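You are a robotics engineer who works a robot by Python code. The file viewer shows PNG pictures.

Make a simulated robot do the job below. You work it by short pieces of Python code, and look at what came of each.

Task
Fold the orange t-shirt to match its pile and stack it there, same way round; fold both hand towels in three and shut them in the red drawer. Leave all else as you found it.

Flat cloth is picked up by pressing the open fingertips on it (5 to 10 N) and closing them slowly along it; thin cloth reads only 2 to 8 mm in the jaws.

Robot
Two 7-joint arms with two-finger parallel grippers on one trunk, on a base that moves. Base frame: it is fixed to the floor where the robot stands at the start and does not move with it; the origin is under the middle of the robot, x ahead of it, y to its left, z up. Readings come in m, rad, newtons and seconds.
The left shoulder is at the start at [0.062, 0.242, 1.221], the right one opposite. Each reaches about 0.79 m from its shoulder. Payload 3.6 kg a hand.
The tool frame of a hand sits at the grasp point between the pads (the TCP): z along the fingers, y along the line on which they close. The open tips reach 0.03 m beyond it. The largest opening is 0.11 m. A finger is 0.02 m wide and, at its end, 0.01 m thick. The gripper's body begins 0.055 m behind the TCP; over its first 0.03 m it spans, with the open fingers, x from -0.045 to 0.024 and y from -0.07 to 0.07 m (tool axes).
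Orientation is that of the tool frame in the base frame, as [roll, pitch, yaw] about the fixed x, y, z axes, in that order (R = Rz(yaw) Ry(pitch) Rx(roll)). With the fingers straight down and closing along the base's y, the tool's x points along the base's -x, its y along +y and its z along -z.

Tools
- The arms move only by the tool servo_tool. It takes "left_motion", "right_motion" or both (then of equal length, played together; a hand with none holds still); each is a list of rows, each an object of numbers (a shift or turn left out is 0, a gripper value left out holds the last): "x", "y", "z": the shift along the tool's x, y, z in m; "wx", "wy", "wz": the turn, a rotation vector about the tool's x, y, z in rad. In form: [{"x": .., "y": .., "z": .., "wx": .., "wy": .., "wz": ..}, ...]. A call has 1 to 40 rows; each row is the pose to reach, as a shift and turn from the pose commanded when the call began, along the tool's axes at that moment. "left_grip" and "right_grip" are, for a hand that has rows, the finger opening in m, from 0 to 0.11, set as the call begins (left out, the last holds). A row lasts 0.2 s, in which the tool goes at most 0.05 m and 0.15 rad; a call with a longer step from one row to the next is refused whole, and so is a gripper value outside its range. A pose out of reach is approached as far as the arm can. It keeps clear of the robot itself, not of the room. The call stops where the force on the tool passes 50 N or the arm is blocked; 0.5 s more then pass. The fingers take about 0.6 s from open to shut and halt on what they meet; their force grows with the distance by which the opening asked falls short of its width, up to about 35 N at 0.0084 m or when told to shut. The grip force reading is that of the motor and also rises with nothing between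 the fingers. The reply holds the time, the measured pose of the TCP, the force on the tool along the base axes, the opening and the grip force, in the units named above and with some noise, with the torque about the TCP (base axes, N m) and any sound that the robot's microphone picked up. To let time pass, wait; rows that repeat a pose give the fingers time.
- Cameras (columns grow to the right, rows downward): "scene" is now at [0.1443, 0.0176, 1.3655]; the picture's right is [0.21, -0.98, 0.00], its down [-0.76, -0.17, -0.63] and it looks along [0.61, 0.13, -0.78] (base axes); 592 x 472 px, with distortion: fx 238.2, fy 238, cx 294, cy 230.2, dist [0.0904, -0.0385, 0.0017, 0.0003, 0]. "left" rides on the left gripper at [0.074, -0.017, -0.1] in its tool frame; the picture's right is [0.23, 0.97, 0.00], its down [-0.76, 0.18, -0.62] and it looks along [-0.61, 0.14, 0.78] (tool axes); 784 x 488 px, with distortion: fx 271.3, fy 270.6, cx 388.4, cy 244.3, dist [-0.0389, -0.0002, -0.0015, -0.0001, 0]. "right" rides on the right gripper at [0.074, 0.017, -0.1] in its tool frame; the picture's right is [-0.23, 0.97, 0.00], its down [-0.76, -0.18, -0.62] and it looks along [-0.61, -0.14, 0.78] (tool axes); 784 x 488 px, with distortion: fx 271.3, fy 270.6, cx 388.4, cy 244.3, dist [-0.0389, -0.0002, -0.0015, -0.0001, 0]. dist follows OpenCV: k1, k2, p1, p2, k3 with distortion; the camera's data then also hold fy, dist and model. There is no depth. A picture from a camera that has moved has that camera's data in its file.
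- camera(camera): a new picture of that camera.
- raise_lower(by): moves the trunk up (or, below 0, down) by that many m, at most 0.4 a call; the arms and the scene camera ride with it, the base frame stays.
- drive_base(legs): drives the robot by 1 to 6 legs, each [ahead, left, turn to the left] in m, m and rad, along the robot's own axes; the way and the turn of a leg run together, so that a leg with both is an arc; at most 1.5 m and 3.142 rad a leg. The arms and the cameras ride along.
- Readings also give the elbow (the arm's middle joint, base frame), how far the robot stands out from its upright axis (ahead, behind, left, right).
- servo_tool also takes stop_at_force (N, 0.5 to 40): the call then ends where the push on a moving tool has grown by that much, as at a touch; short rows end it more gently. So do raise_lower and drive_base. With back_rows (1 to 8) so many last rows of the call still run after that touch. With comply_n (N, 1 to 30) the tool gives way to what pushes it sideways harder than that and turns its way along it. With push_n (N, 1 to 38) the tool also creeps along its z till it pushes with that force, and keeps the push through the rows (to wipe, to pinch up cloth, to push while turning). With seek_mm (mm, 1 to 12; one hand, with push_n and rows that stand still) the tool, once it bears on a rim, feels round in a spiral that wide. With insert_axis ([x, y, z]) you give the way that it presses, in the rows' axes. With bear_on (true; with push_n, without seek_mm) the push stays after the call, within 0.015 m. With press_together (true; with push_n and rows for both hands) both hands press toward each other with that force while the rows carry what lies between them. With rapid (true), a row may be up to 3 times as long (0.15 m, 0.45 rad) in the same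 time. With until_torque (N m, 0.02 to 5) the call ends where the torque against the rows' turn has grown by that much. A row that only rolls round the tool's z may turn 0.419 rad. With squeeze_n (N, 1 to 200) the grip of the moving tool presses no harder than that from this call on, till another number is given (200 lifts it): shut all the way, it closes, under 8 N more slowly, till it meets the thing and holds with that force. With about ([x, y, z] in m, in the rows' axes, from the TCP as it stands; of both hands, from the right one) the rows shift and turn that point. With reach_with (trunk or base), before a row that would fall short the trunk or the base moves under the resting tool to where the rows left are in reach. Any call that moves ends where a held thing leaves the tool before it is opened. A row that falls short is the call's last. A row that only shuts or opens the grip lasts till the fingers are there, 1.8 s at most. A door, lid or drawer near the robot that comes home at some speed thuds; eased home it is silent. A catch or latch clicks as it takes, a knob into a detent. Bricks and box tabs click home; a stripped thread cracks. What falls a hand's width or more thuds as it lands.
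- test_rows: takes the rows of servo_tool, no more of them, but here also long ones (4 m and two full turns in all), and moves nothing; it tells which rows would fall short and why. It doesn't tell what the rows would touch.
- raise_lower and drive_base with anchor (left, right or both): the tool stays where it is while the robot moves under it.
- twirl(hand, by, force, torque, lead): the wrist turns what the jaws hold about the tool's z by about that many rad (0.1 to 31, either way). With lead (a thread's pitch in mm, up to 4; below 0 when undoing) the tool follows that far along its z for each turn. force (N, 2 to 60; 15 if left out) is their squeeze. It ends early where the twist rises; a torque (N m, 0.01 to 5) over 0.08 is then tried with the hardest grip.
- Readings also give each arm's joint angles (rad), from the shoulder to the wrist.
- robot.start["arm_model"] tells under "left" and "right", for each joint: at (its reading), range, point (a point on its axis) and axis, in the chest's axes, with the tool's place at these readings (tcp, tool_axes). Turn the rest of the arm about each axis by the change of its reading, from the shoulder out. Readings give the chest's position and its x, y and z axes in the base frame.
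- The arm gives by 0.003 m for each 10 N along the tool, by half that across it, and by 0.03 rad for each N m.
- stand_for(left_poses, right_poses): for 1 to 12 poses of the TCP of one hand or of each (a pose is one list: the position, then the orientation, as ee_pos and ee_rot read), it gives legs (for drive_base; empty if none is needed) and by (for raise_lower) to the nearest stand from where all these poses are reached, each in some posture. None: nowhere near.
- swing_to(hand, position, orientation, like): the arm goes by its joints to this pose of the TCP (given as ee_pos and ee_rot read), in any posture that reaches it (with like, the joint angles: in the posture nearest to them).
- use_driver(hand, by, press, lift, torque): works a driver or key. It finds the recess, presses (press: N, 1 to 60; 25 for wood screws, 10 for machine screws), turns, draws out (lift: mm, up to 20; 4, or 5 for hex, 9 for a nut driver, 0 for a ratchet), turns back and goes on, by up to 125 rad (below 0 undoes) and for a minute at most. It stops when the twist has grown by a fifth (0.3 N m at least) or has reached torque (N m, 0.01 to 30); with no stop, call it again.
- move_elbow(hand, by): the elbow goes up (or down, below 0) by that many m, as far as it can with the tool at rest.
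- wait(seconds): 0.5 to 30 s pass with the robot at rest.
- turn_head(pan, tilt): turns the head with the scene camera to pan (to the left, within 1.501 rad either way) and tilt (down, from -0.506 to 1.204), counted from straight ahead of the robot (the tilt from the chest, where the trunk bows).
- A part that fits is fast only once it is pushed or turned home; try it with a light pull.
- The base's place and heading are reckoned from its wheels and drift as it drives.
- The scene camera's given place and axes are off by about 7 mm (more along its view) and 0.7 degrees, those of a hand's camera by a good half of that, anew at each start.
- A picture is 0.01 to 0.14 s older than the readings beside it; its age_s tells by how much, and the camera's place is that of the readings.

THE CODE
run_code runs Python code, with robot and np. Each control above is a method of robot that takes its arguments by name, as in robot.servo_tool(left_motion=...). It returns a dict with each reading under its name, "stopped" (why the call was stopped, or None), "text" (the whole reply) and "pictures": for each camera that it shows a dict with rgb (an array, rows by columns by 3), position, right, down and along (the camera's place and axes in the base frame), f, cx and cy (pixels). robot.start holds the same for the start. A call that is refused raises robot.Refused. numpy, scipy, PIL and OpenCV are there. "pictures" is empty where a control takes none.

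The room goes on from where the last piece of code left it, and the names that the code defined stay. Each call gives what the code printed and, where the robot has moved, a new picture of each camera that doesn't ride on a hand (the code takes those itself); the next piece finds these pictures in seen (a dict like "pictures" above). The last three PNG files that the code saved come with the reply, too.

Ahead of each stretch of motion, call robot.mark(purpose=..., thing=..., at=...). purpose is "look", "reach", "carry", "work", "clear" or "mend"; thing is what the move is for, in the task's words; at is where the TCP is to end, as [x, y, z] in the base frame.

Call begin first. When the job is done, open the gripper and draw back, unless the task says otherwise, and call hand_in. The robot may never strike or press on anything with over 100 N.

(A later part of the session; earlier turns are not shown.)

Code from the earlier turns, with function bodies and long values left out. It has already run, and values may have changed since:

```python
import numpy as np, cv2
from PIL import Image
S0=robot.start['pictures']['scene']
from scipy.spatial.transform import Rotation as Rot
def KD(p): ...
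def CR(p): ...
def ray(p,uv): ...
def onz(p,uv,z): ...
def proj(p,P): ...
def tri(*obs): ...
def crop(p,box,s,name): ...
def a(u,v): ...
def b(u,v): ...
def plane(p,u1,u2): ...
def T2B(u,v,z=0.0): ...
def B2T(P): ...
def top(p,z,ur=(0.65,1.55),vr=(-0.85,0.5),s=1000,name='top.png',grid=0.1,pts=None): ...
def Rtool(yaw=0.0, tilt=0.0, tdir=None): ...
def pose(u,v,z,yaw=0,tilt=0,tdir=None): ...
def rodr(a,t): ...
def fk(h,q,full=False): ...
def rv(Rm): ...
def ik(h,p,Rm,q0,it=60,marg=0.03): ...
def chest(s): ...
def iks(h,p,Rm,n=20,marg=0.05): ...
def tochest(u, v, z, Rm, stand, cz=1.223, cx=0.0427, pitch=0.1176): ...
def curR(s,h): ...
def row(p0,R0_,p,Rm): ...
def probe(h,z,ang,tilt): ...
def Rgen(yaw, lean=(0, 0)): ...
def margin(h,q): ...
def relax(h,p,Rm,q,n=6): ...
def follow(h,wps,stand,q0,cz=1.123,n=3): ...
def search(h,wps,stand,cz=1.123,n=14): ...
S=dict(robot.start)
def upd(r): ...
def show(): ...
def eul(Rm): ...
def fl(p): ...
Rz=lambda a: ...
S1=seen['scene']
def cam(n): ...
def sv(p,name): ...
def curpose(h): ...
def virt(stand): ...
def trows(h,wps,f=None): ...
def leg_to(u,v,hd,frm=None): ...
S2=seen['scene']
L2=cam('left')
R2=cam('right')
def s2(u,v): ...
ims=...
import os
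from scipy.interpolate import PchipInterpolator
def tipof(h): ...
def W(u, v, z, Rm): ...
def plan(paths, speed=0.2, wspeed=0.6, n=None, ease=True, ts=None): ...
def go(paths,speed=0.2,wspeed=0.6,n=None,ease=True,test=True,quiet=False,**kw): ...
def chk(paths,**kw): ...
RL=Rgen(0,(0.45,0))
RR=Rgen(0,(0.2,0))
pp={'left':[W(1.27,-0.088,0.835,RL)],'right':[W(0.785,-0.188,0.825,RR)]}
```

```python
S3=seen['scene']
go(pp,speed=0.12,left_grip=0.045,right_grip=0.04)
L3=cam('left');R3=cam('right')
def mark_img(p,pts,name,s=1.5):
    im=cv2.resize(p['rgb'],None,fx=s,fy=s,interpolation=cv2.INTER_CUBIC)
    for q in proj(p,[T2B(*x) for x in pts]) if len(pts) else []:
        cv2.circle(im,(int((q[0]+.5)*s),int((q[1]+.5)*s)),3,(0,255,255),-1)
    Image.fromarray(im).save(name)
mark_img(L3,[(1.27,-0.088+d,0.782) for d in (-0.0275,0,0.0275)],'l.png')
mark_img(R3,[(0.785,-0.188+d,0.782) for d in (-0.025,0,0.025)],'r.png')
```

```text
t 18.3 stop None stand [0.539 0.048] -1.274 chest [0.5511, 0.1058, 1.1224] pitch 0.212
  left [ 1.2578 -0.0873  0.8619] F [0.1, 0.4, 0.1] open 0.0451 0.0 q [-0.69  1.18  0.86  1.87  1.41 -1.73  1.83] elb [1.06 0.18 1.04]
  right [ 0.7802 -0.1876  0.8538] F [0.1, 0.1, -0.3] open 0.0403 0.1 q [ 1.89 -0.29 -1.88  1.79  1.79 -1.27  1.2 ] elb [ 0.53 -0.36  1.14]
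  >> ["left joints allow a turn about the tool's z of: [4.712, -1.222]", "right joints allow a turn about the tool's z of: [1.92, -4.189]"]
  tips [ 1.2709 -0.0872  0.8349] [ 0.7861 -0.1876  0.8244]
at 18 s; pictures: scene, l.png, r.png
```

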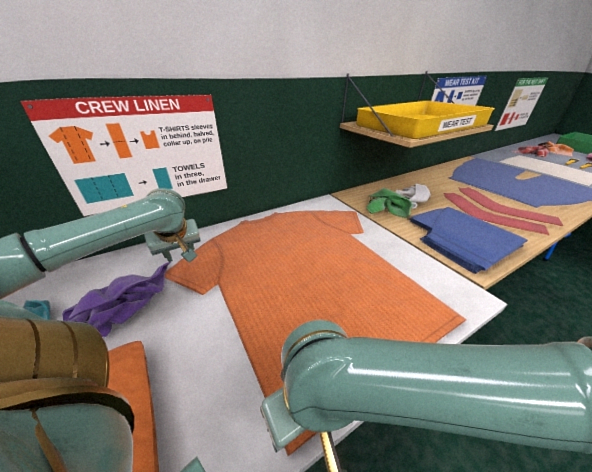

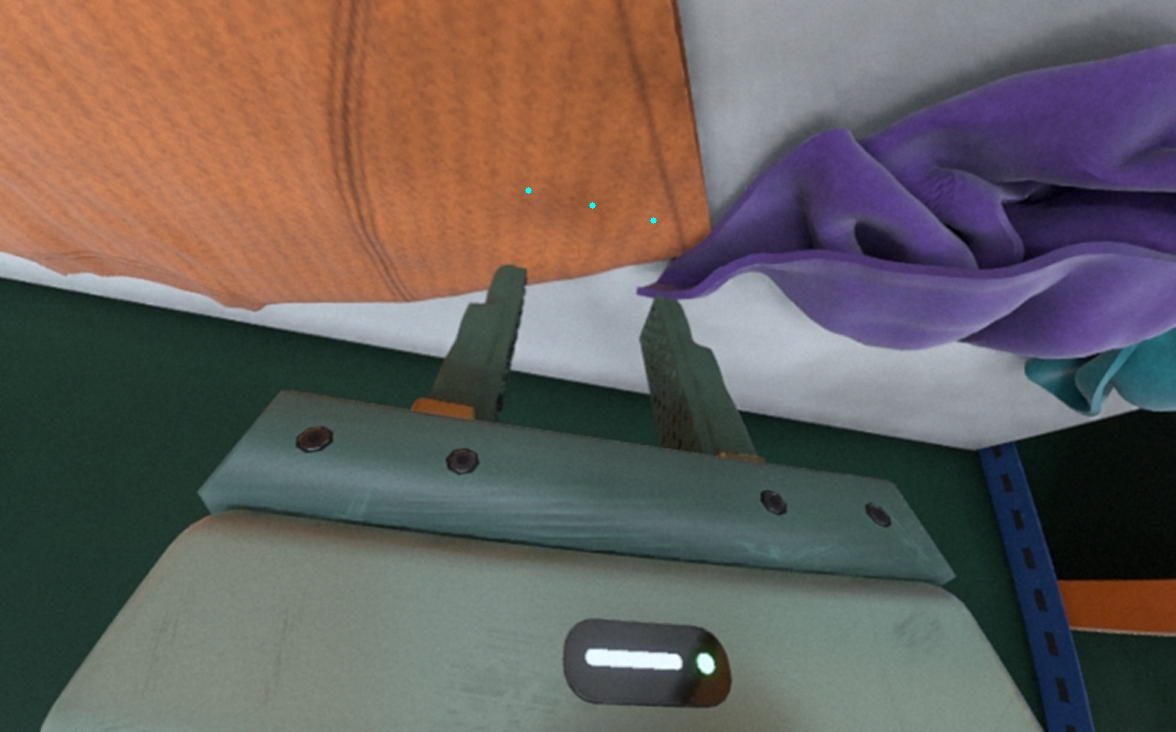

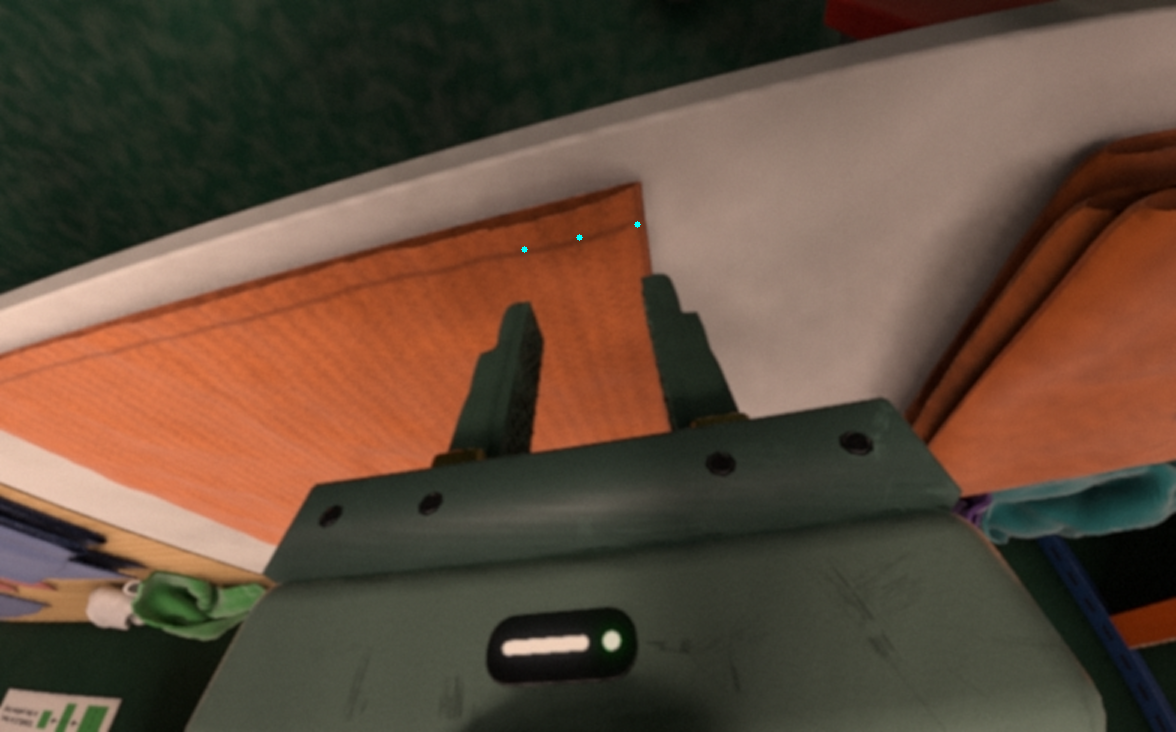

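```python
def px(u,v,s=1.5): return (u/s-0.5,v/s-0.5)
X,e=tri((L3,px(638,291)),(L2,(373,212))); print('towel tip',B2T(X),e)
X,e=tri((L3,px(638,291)),(S3,(168,263))); print('towel tip',B2T(X),e)
X,e=tri((R3,px(640,182)),(R2,(464,185))); print('hem corner',B2T(X),e)
print(B2T(onz(R3,[px(640,182),px(650,270),px(100,330)],0.78)))
print(B2T(onz(L3,[px(710,235),px(678,0),px(410,300),px(255,310)],0.78)))
top(S3,0.78);
```

```text
towel tip [ 1.3145 -0.0528  0.7853] [0.0007, 0.0007]
towel tip [ 1.326  -0.049   0.7819] [0.004, 0.004]
hem corner [ 0.7706 -0.1595  0.7755] [0.0004, 0.0004]
[[ 0.7682 -0.1595  0.78  ]
 [ 0.8115 -0.16    0.78  ]
 [ 0.7723 -0.4482  0.78  ]]
[[ 1.2722 -0.0329  0.78  ]
 [ 1.195  -0.0814  0.78  ]
 [ 1.3775 -0.182   0.78  ]
 [ 1.4315 -0.3016  0.78  ]]
at 18 s; pictures: top.png
```

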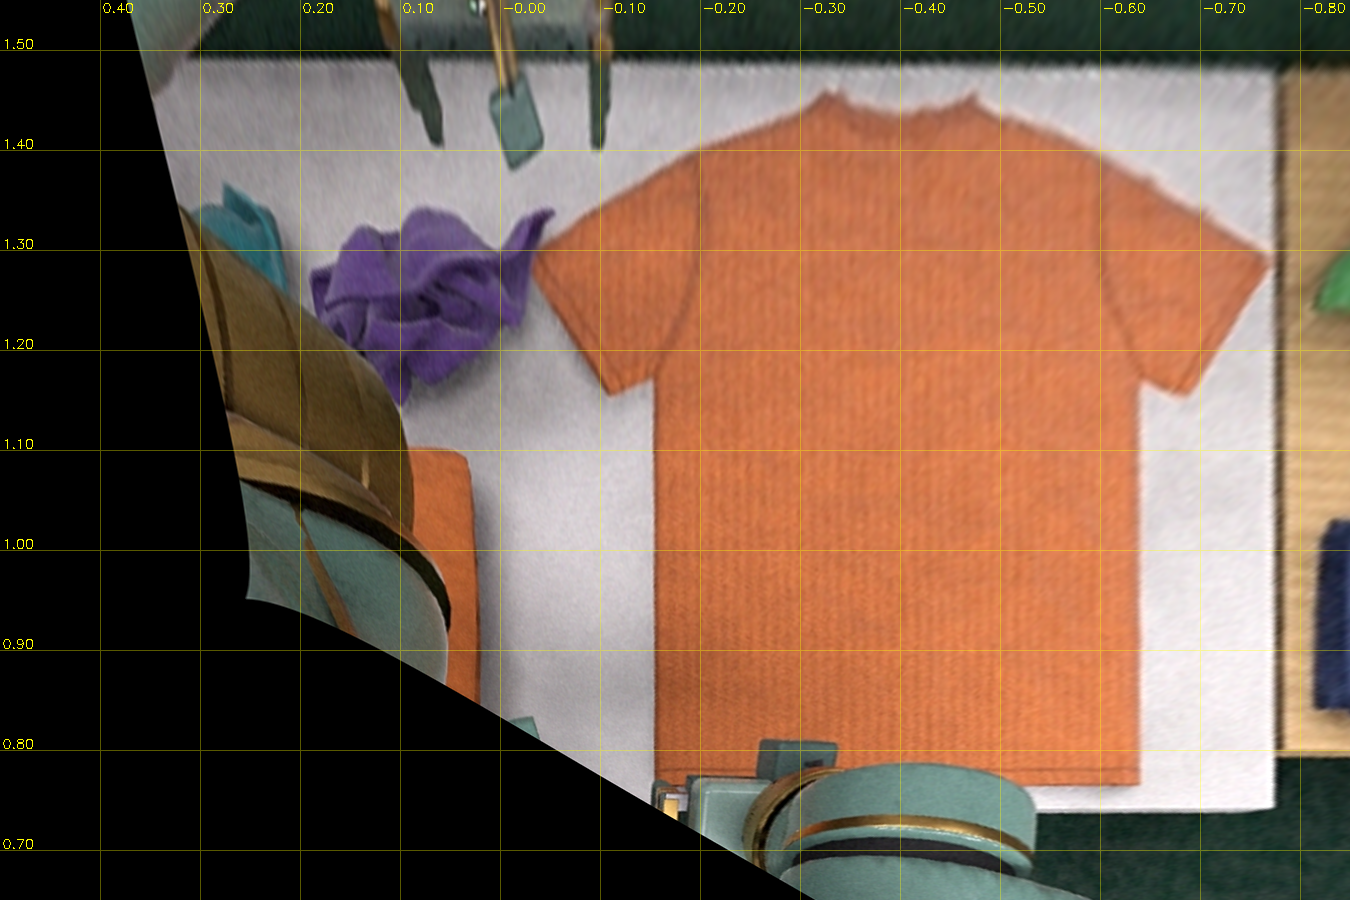

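```python
go({'left':[W(1.270,-0.092,0.789,RL)],'right':[W(0.794,-0.190,0.787,RR)]},speed=0.08,quiet=True)
upd(robot.servo_tool(left_motion=[{'z':0}]*3,right_motion=[{'z':0}]*3,push_n=7)); show(); print(tipof('left'),tipof('right'))
sv(cam('left'),'l.png'); sv(cam('right'),'r.png')
```

```text
t 20.5 stop None stand [0.539 0.048] -1.274 chest [0.5511, 0.1059, 1.1224] pitch 0.211
  left [ 1.2595 -0.0917  0.8101] F [0.1, 0.3, -0.2] open 0.0451 0.0 q [-0.65  1.21  0.66  1.79  1.29 -1.52  1.82] elb [1.07 0.17 1.04]
  right [ 0.7894 -0.1895  0.8097] F [0.3, 0.1, -0.1] open 0.0403 0.1 q [ 1.78 -0.32 -1.96  1.7   1.7  -1.23  1.16] elb [ 0.54 -0.35  1.11]
  >> ["left joints allow a turn about the tool's z of: [4.887, -1.222]", "right joints allow a turn about the tool's z of: [1.745, -4.189]"]
[ 1.2724 -0.0918  0.783 ] [ 0.7953 -0.1895  0.7803]
at 20 s; pictures: scene, l.png, r.png
```

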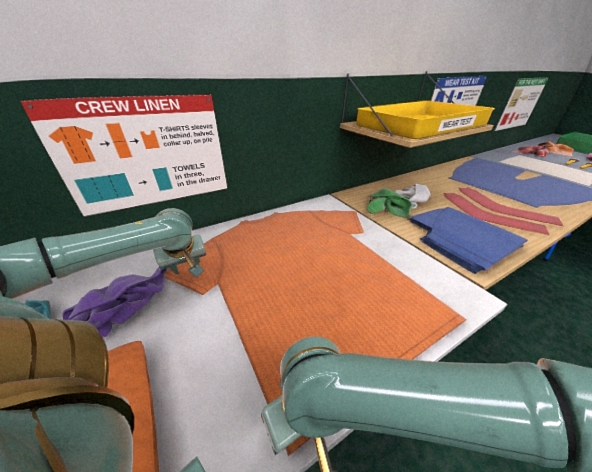

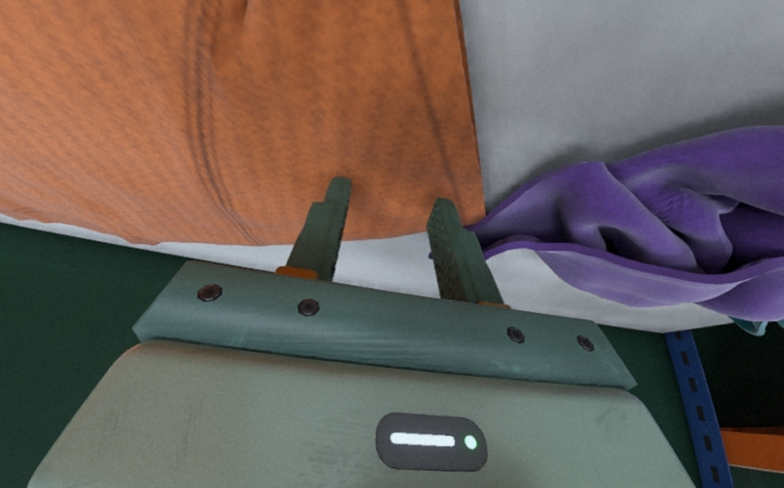

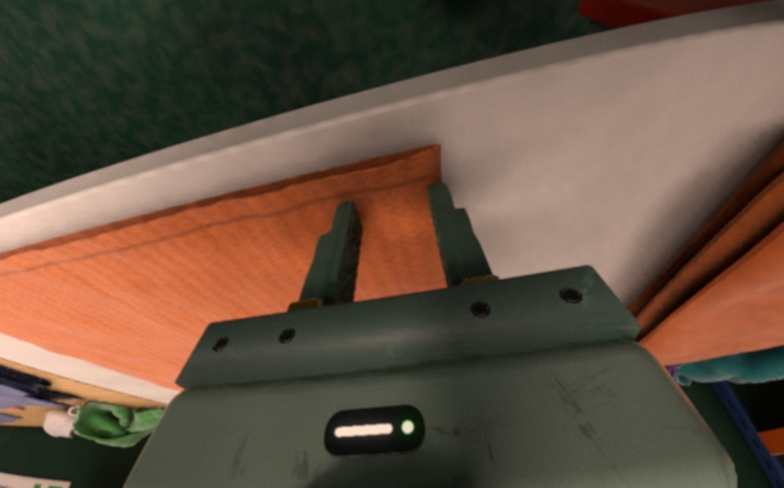

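```python
upd(robot.servo_tool(left_motion=[{'z':0}]*6,right_motion=[{'z':0}]*6,push_n=7)); show(); print(tipof('left'),tipof('right'))
print(S['left_torque'],S['right_torque'])
```

```text
t 22.2 stop None stand [0.539 0.048] -1.274 chest [0.5499, 0.1061, 1.1225] pitch 0.211
  left [ 1.265  -0.0923  0.8003] F [-1.3, 0.1, 5.8] open 0.0453 0.2 q [-0.64  1.23  0.6   1.75  1.27 -1.46  1.81] elb [1.07 0.16 1.04]
  right [ 0.7902 -0.1897  0.8063] F [-0.4, -0.2, 6.2] open 0.0403 0.1 q [ 1.77 -0.33 -1.97  1.68  1.69 -1.22  1.16] elb [ 0.54 -0.35  1.1 ]
  >> ["left joints allow a turn about the tool's z of: [4.887, -6.283]", "right joints allow a turn about the tool's z of: [1.745, -4.189]"]
[ 1.278  -0.0923  0.7733] [ 0.7961 -0.1898  0.7769]
[0.11, 0.06, 0.03] [-0.08, 0.05, -0.01]
at 22 s; pictures: scene
```

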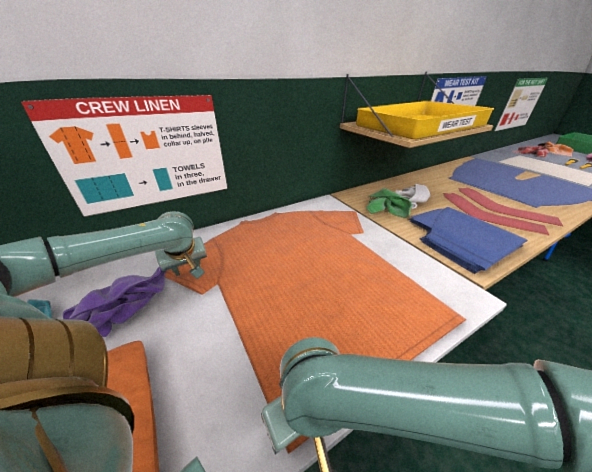

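```python
robot.mark(purpose='work',thing='orange t-shirt',at=fl(T2B(1.27,-0.41,0.81)))
f_=[0.1,0.35,0.6,0.85,1,1,1]
upd(robot.servo_tool(left_motion=[{'y':-0.017*k} for k in f_],right_motion=[{'y':-0.015*k} for k in f_],push_n=7,left_grip=0.0,right_grip=0.0,squeeze_n=30)); show(); print(tipof('left'),tipof('right'))
sv(cam('left'),'l.png'); sv(cam('right'),'r.png')
```

```text
t 24.0 stop None stand [0.539 0.048] -1.274 chest [0.5498, 0.1065, 1.1225] pitch 0.211
  left [ 1.2653 -0.1091  0.8001] F [-0.4, 1.7, 7.9] open 0.0033 35.2 q [-0.6   1.31  0.52  1.72  1.28 -1.43  1.86] elb [1.08 0.15 1.05]
  right [ 0.7905 -0.2036  0.8064] F [0.7, 1.7, 7.8] open 0.0037 35.5 q [ 1.77 -0.3  -1.96  1.67  1.69 -1.21  1.11] elb [ 0.53 -0.36  1.1 ]
  >> ["left joints allow a turn about the tool's z of: [4.887, -6.283]", "right joints allow a turn about the tool's z of: [1.92, -4.014]"]
[ 1.2785 -0.1091  0.7732] [ 0.7966 -0.2035  0.777 ]
at 24 s; pictures: scene, l.png, r.png
```

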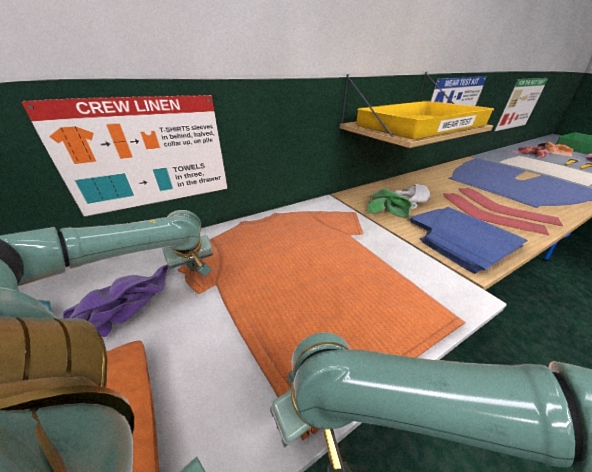

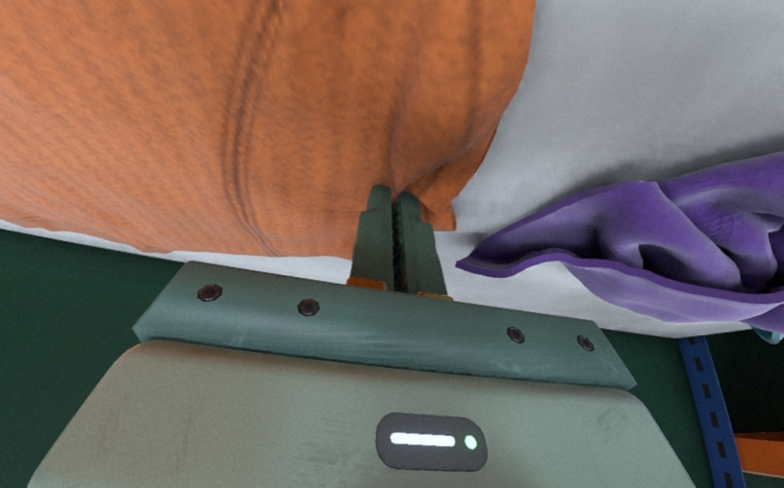

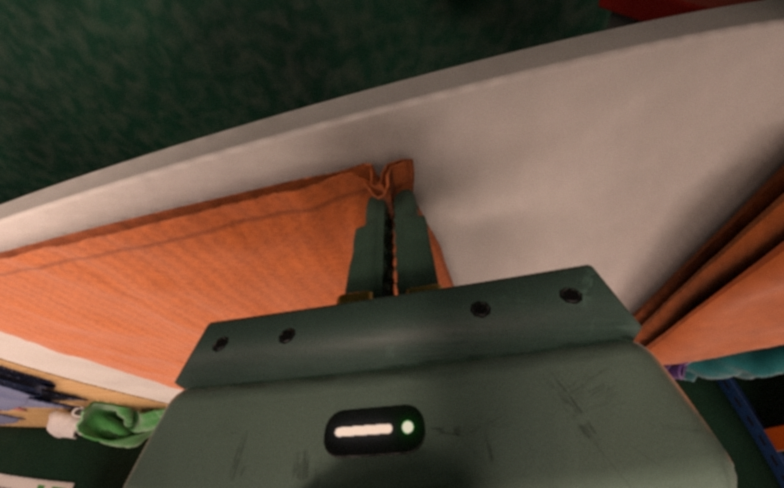

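```python
def arc(u0,v0,u1,v1,z0,z1,hgt,R0_,R1_,K=6,upto=None):
    out=[]
    for k in range(1,K+1):
        a=np.pi*k/K; s=(1-np.cos(a))/2
        Ri=R0_@Rot.from_rotvec((k/K)*rv(R0_.T@R1_)).as_matrix()
        out.append(W(u0+(u1-u0)*s,v0+(v1-v0)*s,z0+(z1-z0)*s+hgt*np.sin(a),Ri))
    return out
robot.mark(purpose='work',thing='orange t-shirt',at=fl(T2B(1.265,-0.405,0.82)))
aL=arc(1.278,-0.109,1.278,-0.405,0.778,0.795,0.115,RL,Rgen(0,(0.45,-0.05)))
aR=arc(0.797,-0.2035,0.795,-0.312,0.780,0.792,0.045,RR,Rgen(0,(0.2,0.1)))
chk({'left':aL,'right':aR},speed=0.12)
go({'left':aL,'right':aR},speed=0.12)
sv(cam('left'),'l.png'); sv(cam('right'),'r.png')
```

```text
18 every row is in reach
t 29.4 stop None stand [0.539 0.048] -1.274 chest [0.551, 0.1057, 1.1226] pitch 0.212
  left [ 1.2643 -0.4043  0.8192] F [0.2, 0.1, 0.2] open 0.0033 35.2 q [ 1.26  0.61 -0.56  0.64  0.89 -1.6   1.58] elb [ 1.03 -0.15  1.01]
  right [ 0.7883 -0.316   0.8187] F [0.7, 0.0, 0.6] open 0.0035 34.9 q [ 1.7  -0.09 -1.85  1.46  1.92 -1.27  0.64] elb [ 0.48 -0.39  1.08]
  >> ["left joints allow a turn about the tool's z of: [4.538, -1.571]", "right joints allow a turn about the tool's z of: [2.967, -3.665]"]
  tips [ 1.277  -0.4057  0.7921] [ 0.7941 -0.3131  0.7894]
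at 29 s; pictures: scene, l.png, r.png
```

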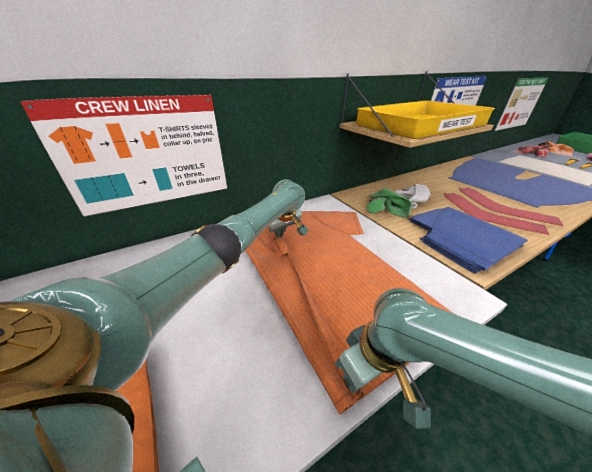

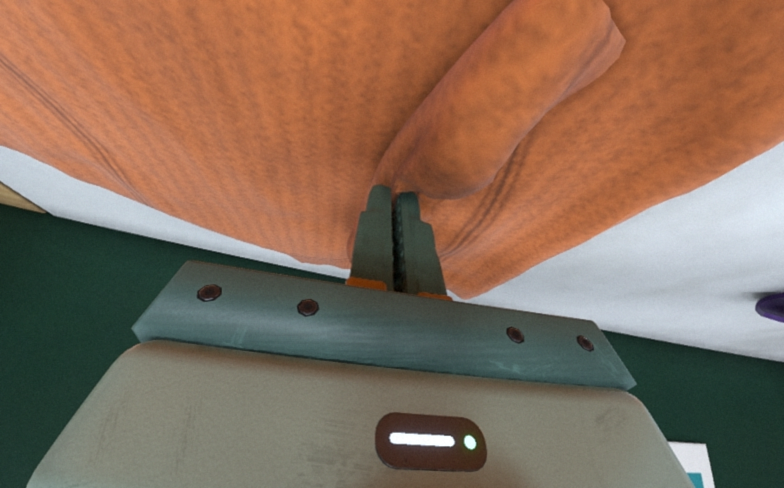

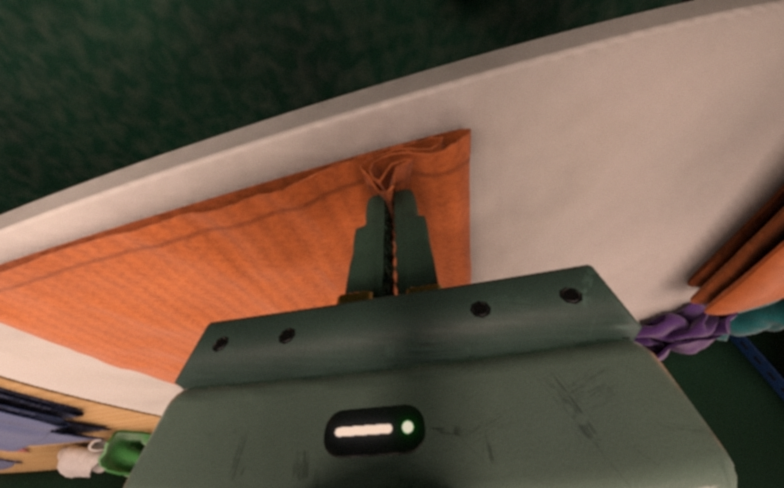

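```python
S4=seen['scene']; L4=cam('left'); R4=cam('right')
top(S4,0.78,vr=(-0.85,0.0),ur=(0.7,1.5),name='a.png',s=1300,grid=0.05)
top(L4,0.78,vr=(-0.7,-0.1),ur=(1.05,1.5),name='b.png',s=1500,grid=0.05)
top(R4,0.78,vr=(-0.7,-0.1),ur=(0.7,0.95),name='c.png',s=1800,grid=0.05);
```

```text
at 29 s; pictures: a.png, b.png, c.png
```

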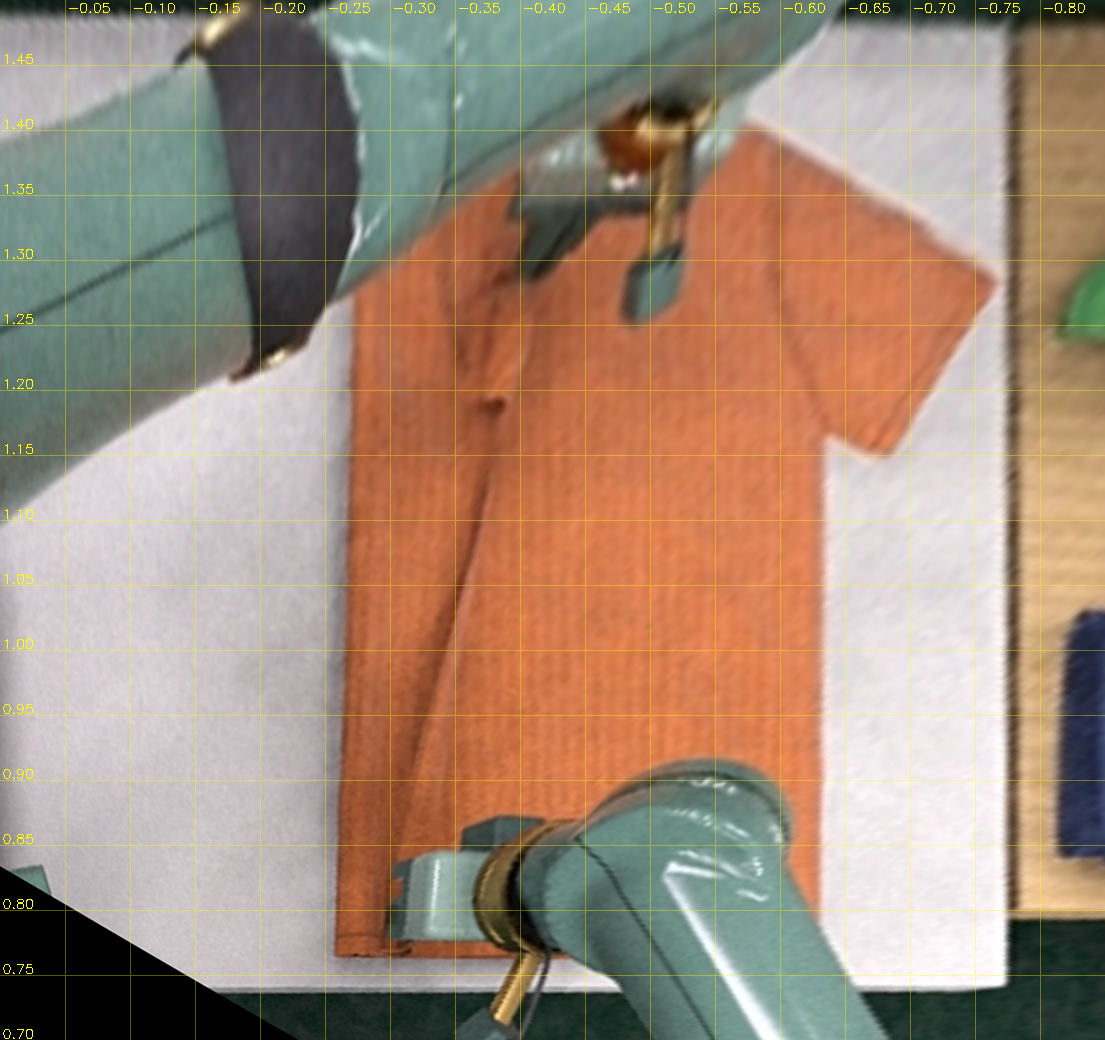

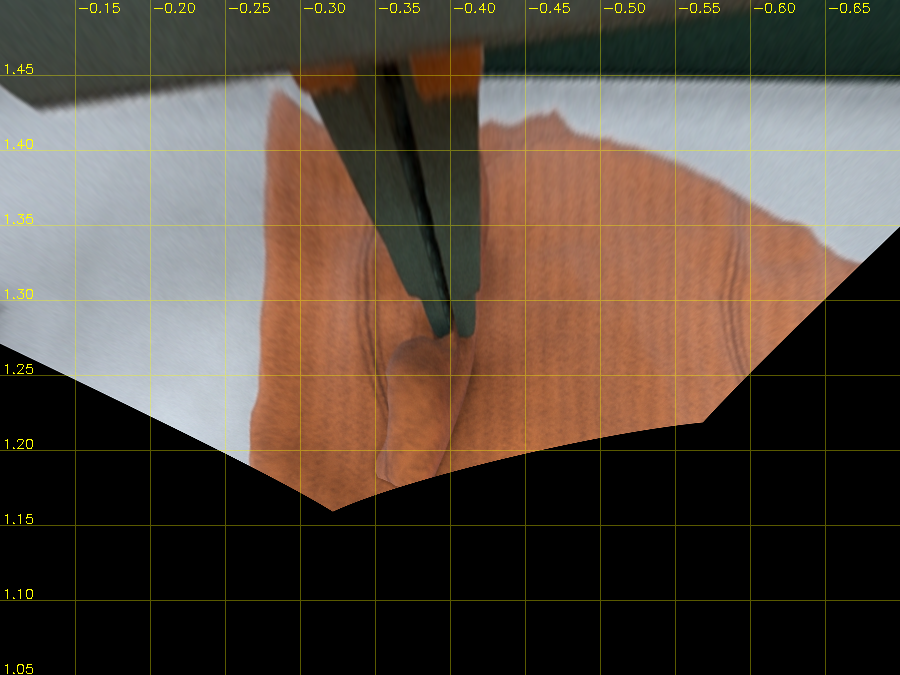

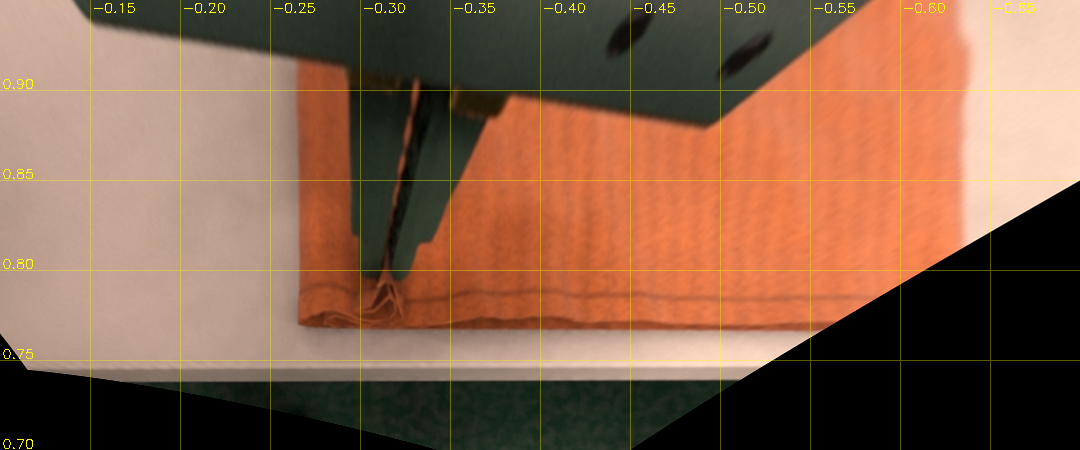

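```python
RL1=Rgen(0,(0.45,-0.05)); RR1=Rgen(0,(0.2,0.1))
go({'left':[W(1.278,-0.388,0.790,RL1)],'right':[W(0.795,-0.312,0.787,RR1)]},n=2,quiet=True)
robot.mark(purpose='clear',thing='orange t-shirt',at=fl(T2B(1.2,-0.40,0.92)))
go({'left':[W(1.278,-0.398,0.791,RL1),W(1.278,-0.41,0.795,RL1),W(1.27,-0.42,0.83,RL1),W(1.22,-0.42,0.90,RL)],
    'right':[W(0.795,-0.323,0.788,RR1),W(0.795,-0.355,0.789,RR1),W(0.795,-0.375,0.81,RR1),W(0.795,-0.36,0.87,RR)]},speed=0.07,left_grip=0.04,right_grip=0.035)
sv(cam('left'),'l.png'); sv(cam('right'),'r.png')
```

```text
t 34.0 stop None stand [0.539 0.048] -1.274 chest [0.5511, 0.1055, 1.1223] pitch 0.212
  left [ 1.2072 -0.4202  0.9279] F [-0.2, 0.1, 0.1] open 0.0403 0.0 q [ 1.3   0.59 -0.46  1.    1.08 -2.22  1.94] elb [ 1.03 -0.16  1.02]
  right [ 0.7893 -0.3596  0.8989] F [0.1, 0.2, -0.5] open 0.0345 0.1 q [ 1.88 -0.06 -1.78  1.47  2.03 -1.38  0.63] elb [ 0.47 -0.39  1.14]
  >> ["left joints allow a turn about the tool's z of: [5.061, -1.92]", "right joints allow a turn about the tool's z of: [2.967, -3.84]"]
  tips [ 1.2204 -0.4203  0.9009] [ 0.7954 -0.3597  0.8695]
at 34 s; pictures: scene, l.png, r.png
```

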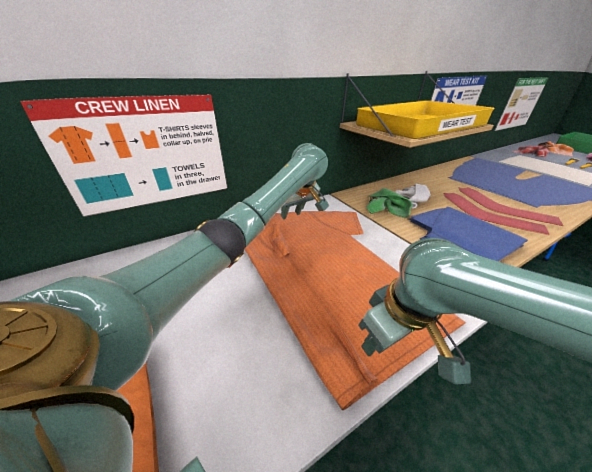

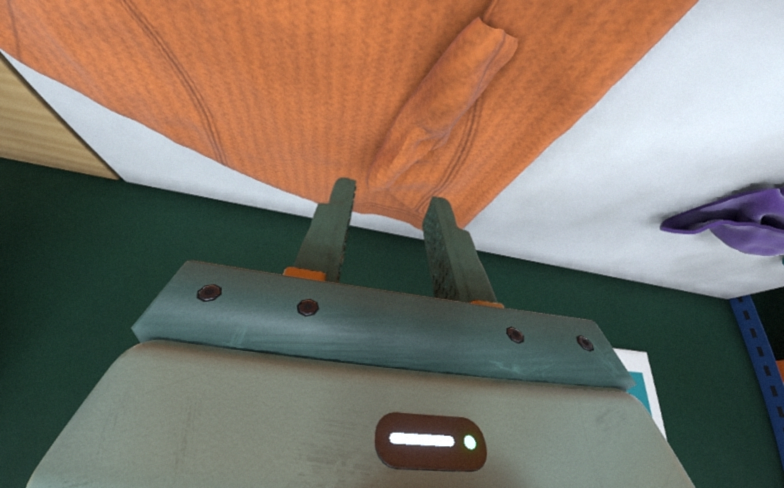

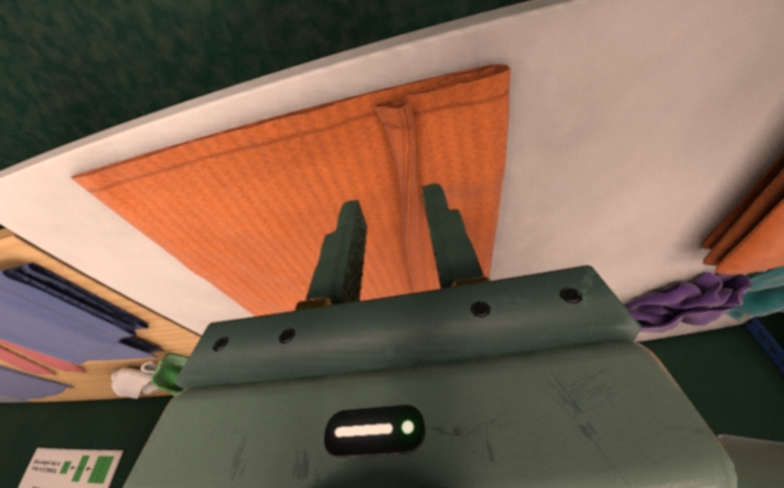

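```python
robot.mark(purpose='reach',thing='orange t-shirt',at=fl(T2B(1.26,-0.70,0.80)))
upd(robot.drive_base(legs=[leg_to(0.536,-0.24,-1.27)])); show()
S5=cam('scene'); L5=cam('left'); R5=cam('right')
top(S5,0.777,vr=(-0.85,0.0),ur=(0.7,1.5),name='a.png',s=1300,grid=0.05)
top(L5,0.777,vr=(-0.85,-0.2),ur=(1.05,1.5),name='b.png',s=1500,grid=0.05)
top(R5,0.777,vr=(-0.8,-0.2),ur=(0.7,0.95),name='c.png',s=1800,grid=0.05);
```

```text
t 38.8 stop None stand [ 0.537 -0.24 ] -1.262 chest [0.617, -0.1751, 1.1223] pitch 0.212
  left [ 1.2115 -0.7019  0.9277] F [0.4, 0.3, 0.1] open 0.0403 0.2 q [ 1.29  0.59 -0.46  1.    1.08 -2.22  1.94] elb [ 1.03 -0.44  1.02]
  right [ 0.7929 -0.6456  0.8989] F [-0.1, 0.1, -0.2] open 0.0345 0.1 q [ 1.88 -0.06 -1.78  1.47  2.03 -1.38  0.63] elb [ 0.47 -0.68  1.14]
at 39 s; pictures: scene, a.png, b.png, c.png
```

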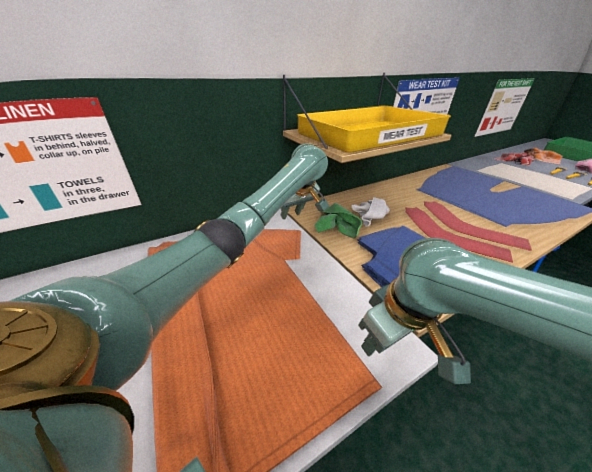

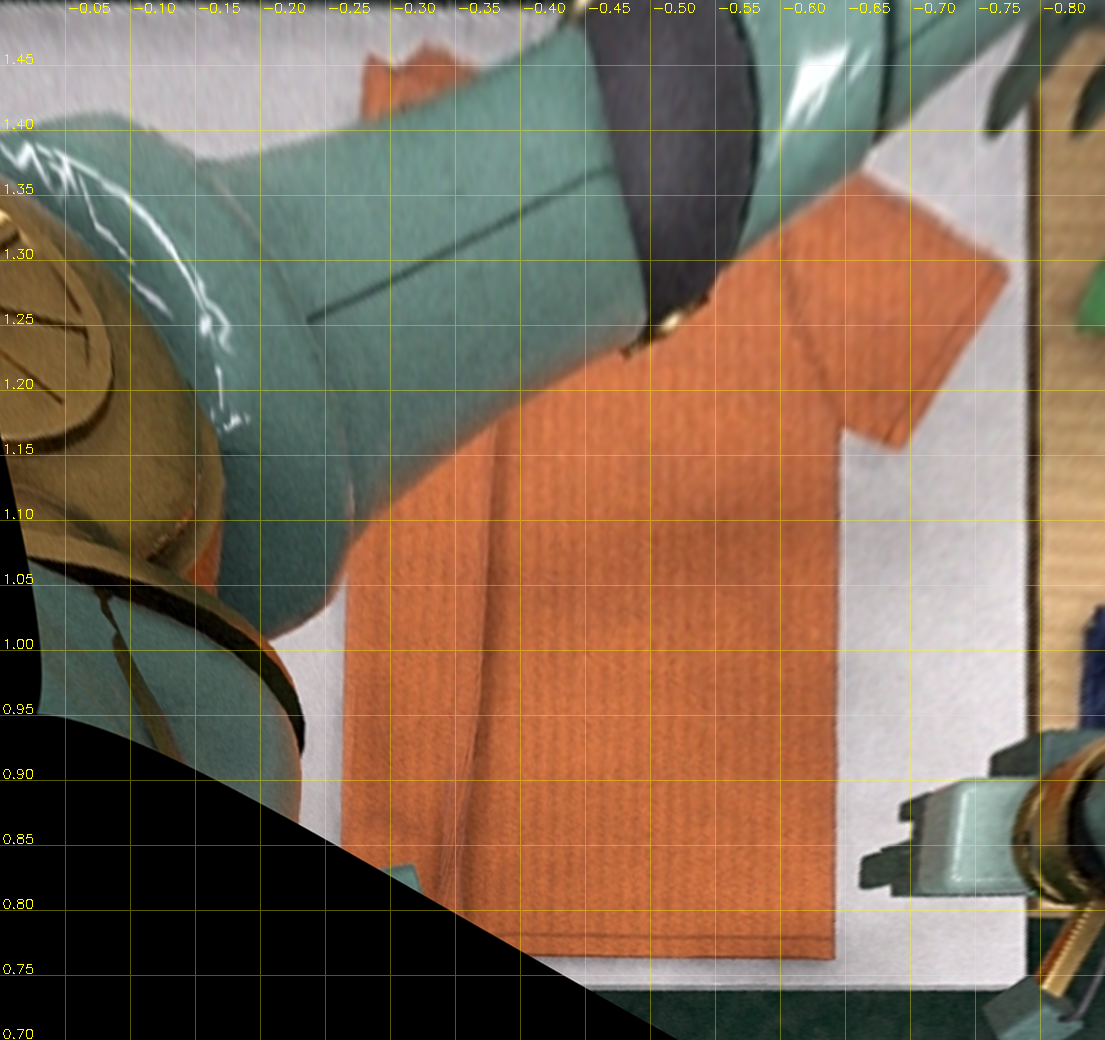

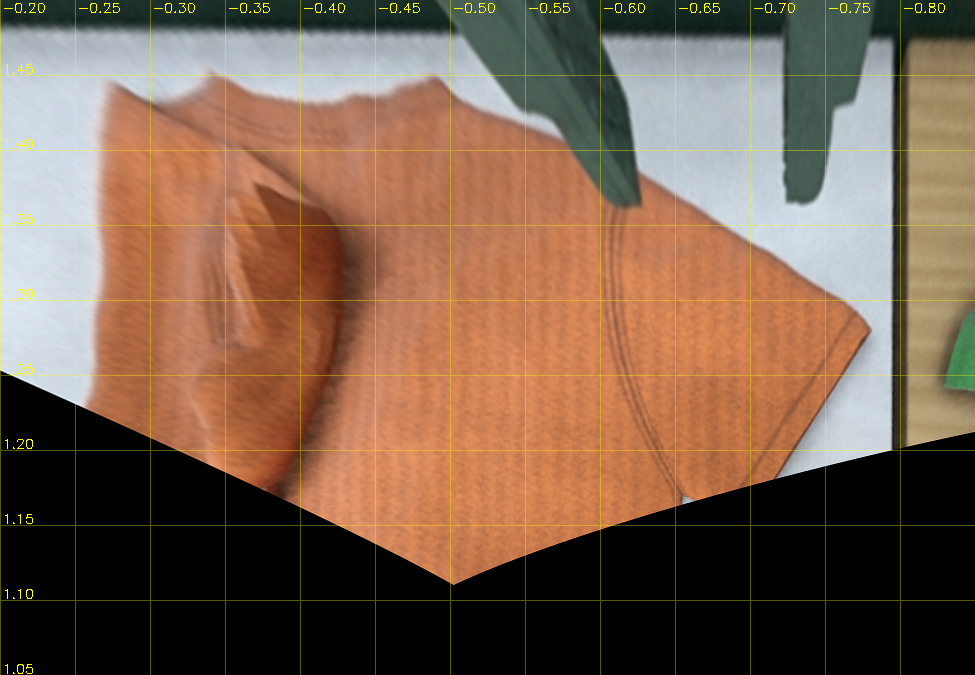

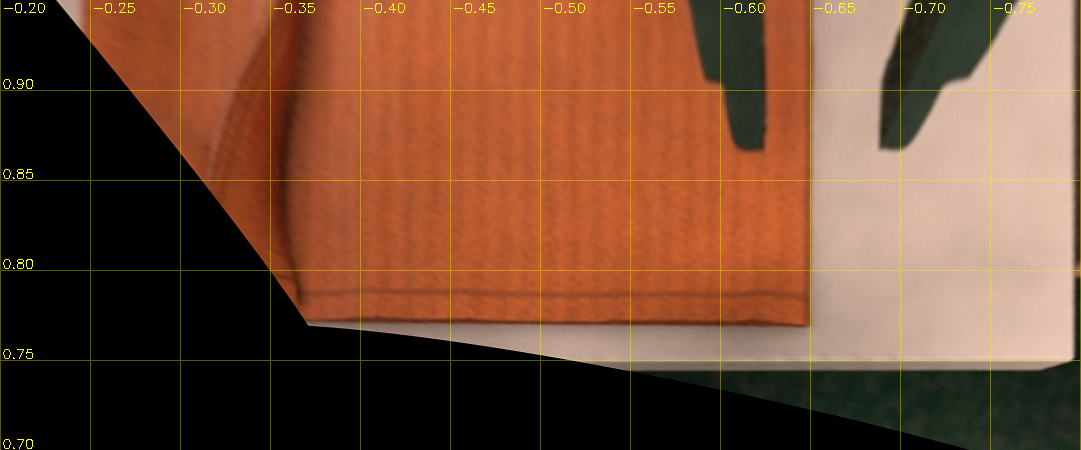

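```python
RL=Rgen(0,(0.5,0)); RR=Rgen(0,(0.2,0))
for vv in (-0.735,-0.72,-0.705):
    chk({'left':[W(1.268,vv,0.83,RL),W(1.272,vv,0.773,RL)],'right':[W(0.795,-0.6235,0.82,RR),W(0.795,-0.6235,0.777,RR)]})
for ln in (0,-0.25,-0.5):
    print(ln,robot.test_rows(right_motion=[row(*curpose('right'),*W(0.795,-0.62,0.78,RR)),row(*curpose('right'),*W(0.795,-0.55,0.83,Rgen(0,(0.2,ln/2)))),row(*curpose('right'),*W(0.795,-0.494,0.787,Rgen(0,(0.2,ln)))),row(*curpose('right'),*W(0.795,-0.45,0.787,Rgen(0,(0.2,ln))))])['text'])
```

```text
4 left hand would fall short: row 3, 4 (row 3: the arm is stretched; short by 0.042 m and 0.0 rad; the last pose is in reach with the trunk moved by -0.15 m; with reach_with the robot looks for a place from which the rows are in reach)
4 left hand would fall short: row 4 (row 4: the arm is stretched; short by 0.028 m and 0.0 rad; the last pose is in reach with the trunk moved by -0.1 m; with reach_with the robot looks for a place from which the rows are in reach)
4 every row is in reach
0 every row is in reach
-0.25 every row is in reach
-0.5 right hand would fall short: row 4 (row 4: the arm would meet the robot's body; short by 0.033 m and 0.0 rad; no clear posture reaches the last pose from here; it does with the base -0.1 m ahead and 0.0 to the left; it does with the tool turned by [0.244, 0.07, 0.052] rad about the base axes; with reach_with the robot looks for a place from which the rows are in reach)
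at 39 s; pictures: scene
```

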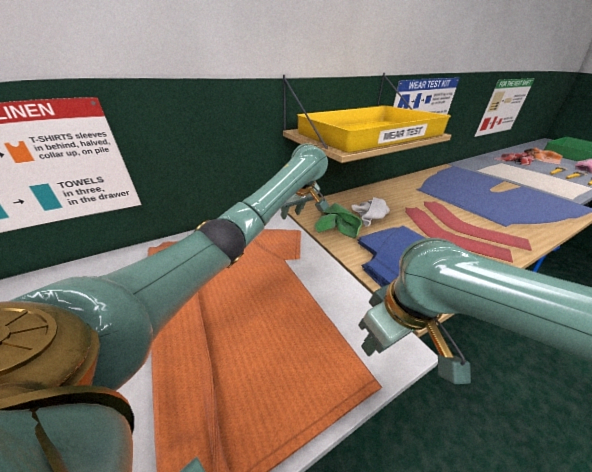

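```python
RL=Rtool(-0.5,0.55)
pp={'left':[W(1.25,-0.728,0.83,RL),W(1.258,-0.732,0.781,RL)],'right':[W(0.795,-0.625,0.82,RR),W(0.795,-0.6235,0.783,RR)]}
chk({'left':pp['left']+[W(1.265,-0.735,0.77,RL)]})
go(pp,speed=0.12,left_grip=0.036,right_grip=0.035,quiet=True)
def press(hands,n=7,rows=6):
    for k in range(3):
        upd(robot.servo_tool(**{h+'_motion':[{'z':0}]*rows for h in hands},push_n=n))
        if all(S[h+'_contact_force'][2]>0.55*n for h in hands): break
        rows=4
    show(); print('  tips',tipof('left').round(4),tipof('right').round(4))
press(('left','right'))
sv(cam('left'),'l.png'); sv(cam('right'),'r.png')
```

```text
8 every row is in reach
t 42.2 stop None stand [ 0.537 -0.24 ] -1.262 chest [0.6156, -0.1748, 1.1225] pitch 0.211
  left [ 1.2486 -0.7272  0.7998] F [-0.6, 1.5, 5.9] open 0.0363 0.3 q [ 1.17  0.62 -0.6   0.74  0.84 -1.33  1.11] elb [ 1.03 -0.43  0.99]
  right [ 0.7903 -0.6233  0.8069] F [-0.3, -1.4, 7.3] open 0.0345 0.0 q [ 1.7  -0.1  -1.89  1.45  1.8  -1.24  0.67] elb [ 0.48 -0.68  1.08]
  >> ["left joints allow a turn about the tool's z of: [4.189, -2.618]", "right joints allow a turn about the tool's z of: [2.793, -3.665]"]
  tips [ 1.2624 -0.7348  0.7742] [ 0.7964 -0.6234  0.7775]
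at 42 s; pictures: scene, l.png, r.png
```

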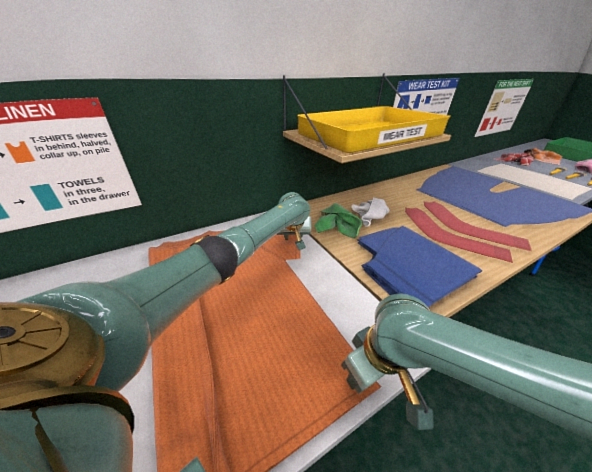

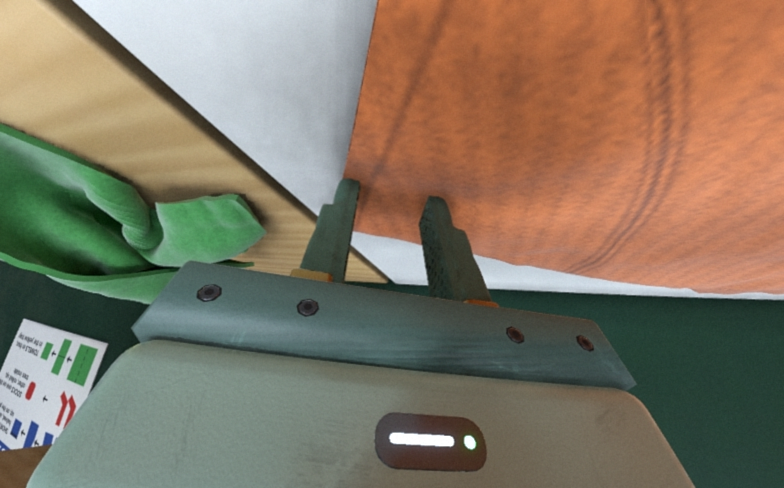

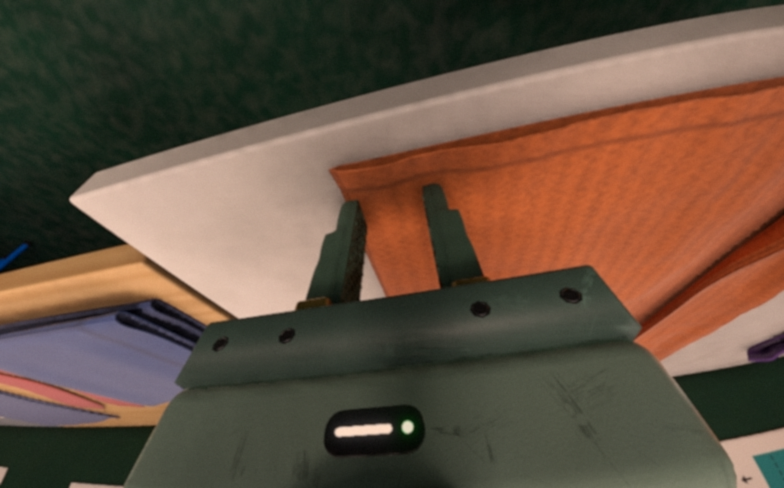

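```python
robot.mark(purpose='work',thing='orange t-shirt',at=fl(T2B(1.26,-0.41,0.82)))
def pinch(shifts,n=7):
    kw={}
    for h,d in shifts.items():
        kw[h+'_motion']=[{'y':d*k} for k in [0.1,0.35,0.6,0.85,1,1]]; kw[h+'_grip']=0.0
    upd(robot.servo_tool(push_n=n,squeeze_n=30,**kw)); show(); print('  tips',tipof('left').round(4),tipof('right').round(4))
pinch({'left':0.014,'right':0.014})
sv(cam('left'),'l.png'); sv(cam('right'),'r.png')
```

```text
t 43.6 stop None stand [ 0.537 -0.24 ] -1.262 chest [0.6156, -0.175, 1.1224] pitch 0.211
  left [ 1.2556 -0.7163  0.7996] F [-0.7, -1.1, 7.6] open 0.0029 34.9 q [ 1.13  0.65 -0.59  0.79  0.86 -1.33  1.11] elb [ 1.03 -0.41  0.98]
  right [ 0.79   -0.6103  0.807 ] F [0.2, -1.8, 7.8] open 0.004 33.9 q [ 1.71 -0.11 -1.9   1.48  1.78 -1.24  0.72] elb [ 0.48 -0.68  1.09]
  >> ["left joints allow a turn about the tool's z of: [4.189, -2.793]", "right joints allow a turn about the tool's z of: [2.618, -3.665]"]
  tips [ 1.2694 -0.724   0.7741] [ 0.7961 -0.6103  0.7776]
at 44 s; pictures: scene, l.png, r.png
```

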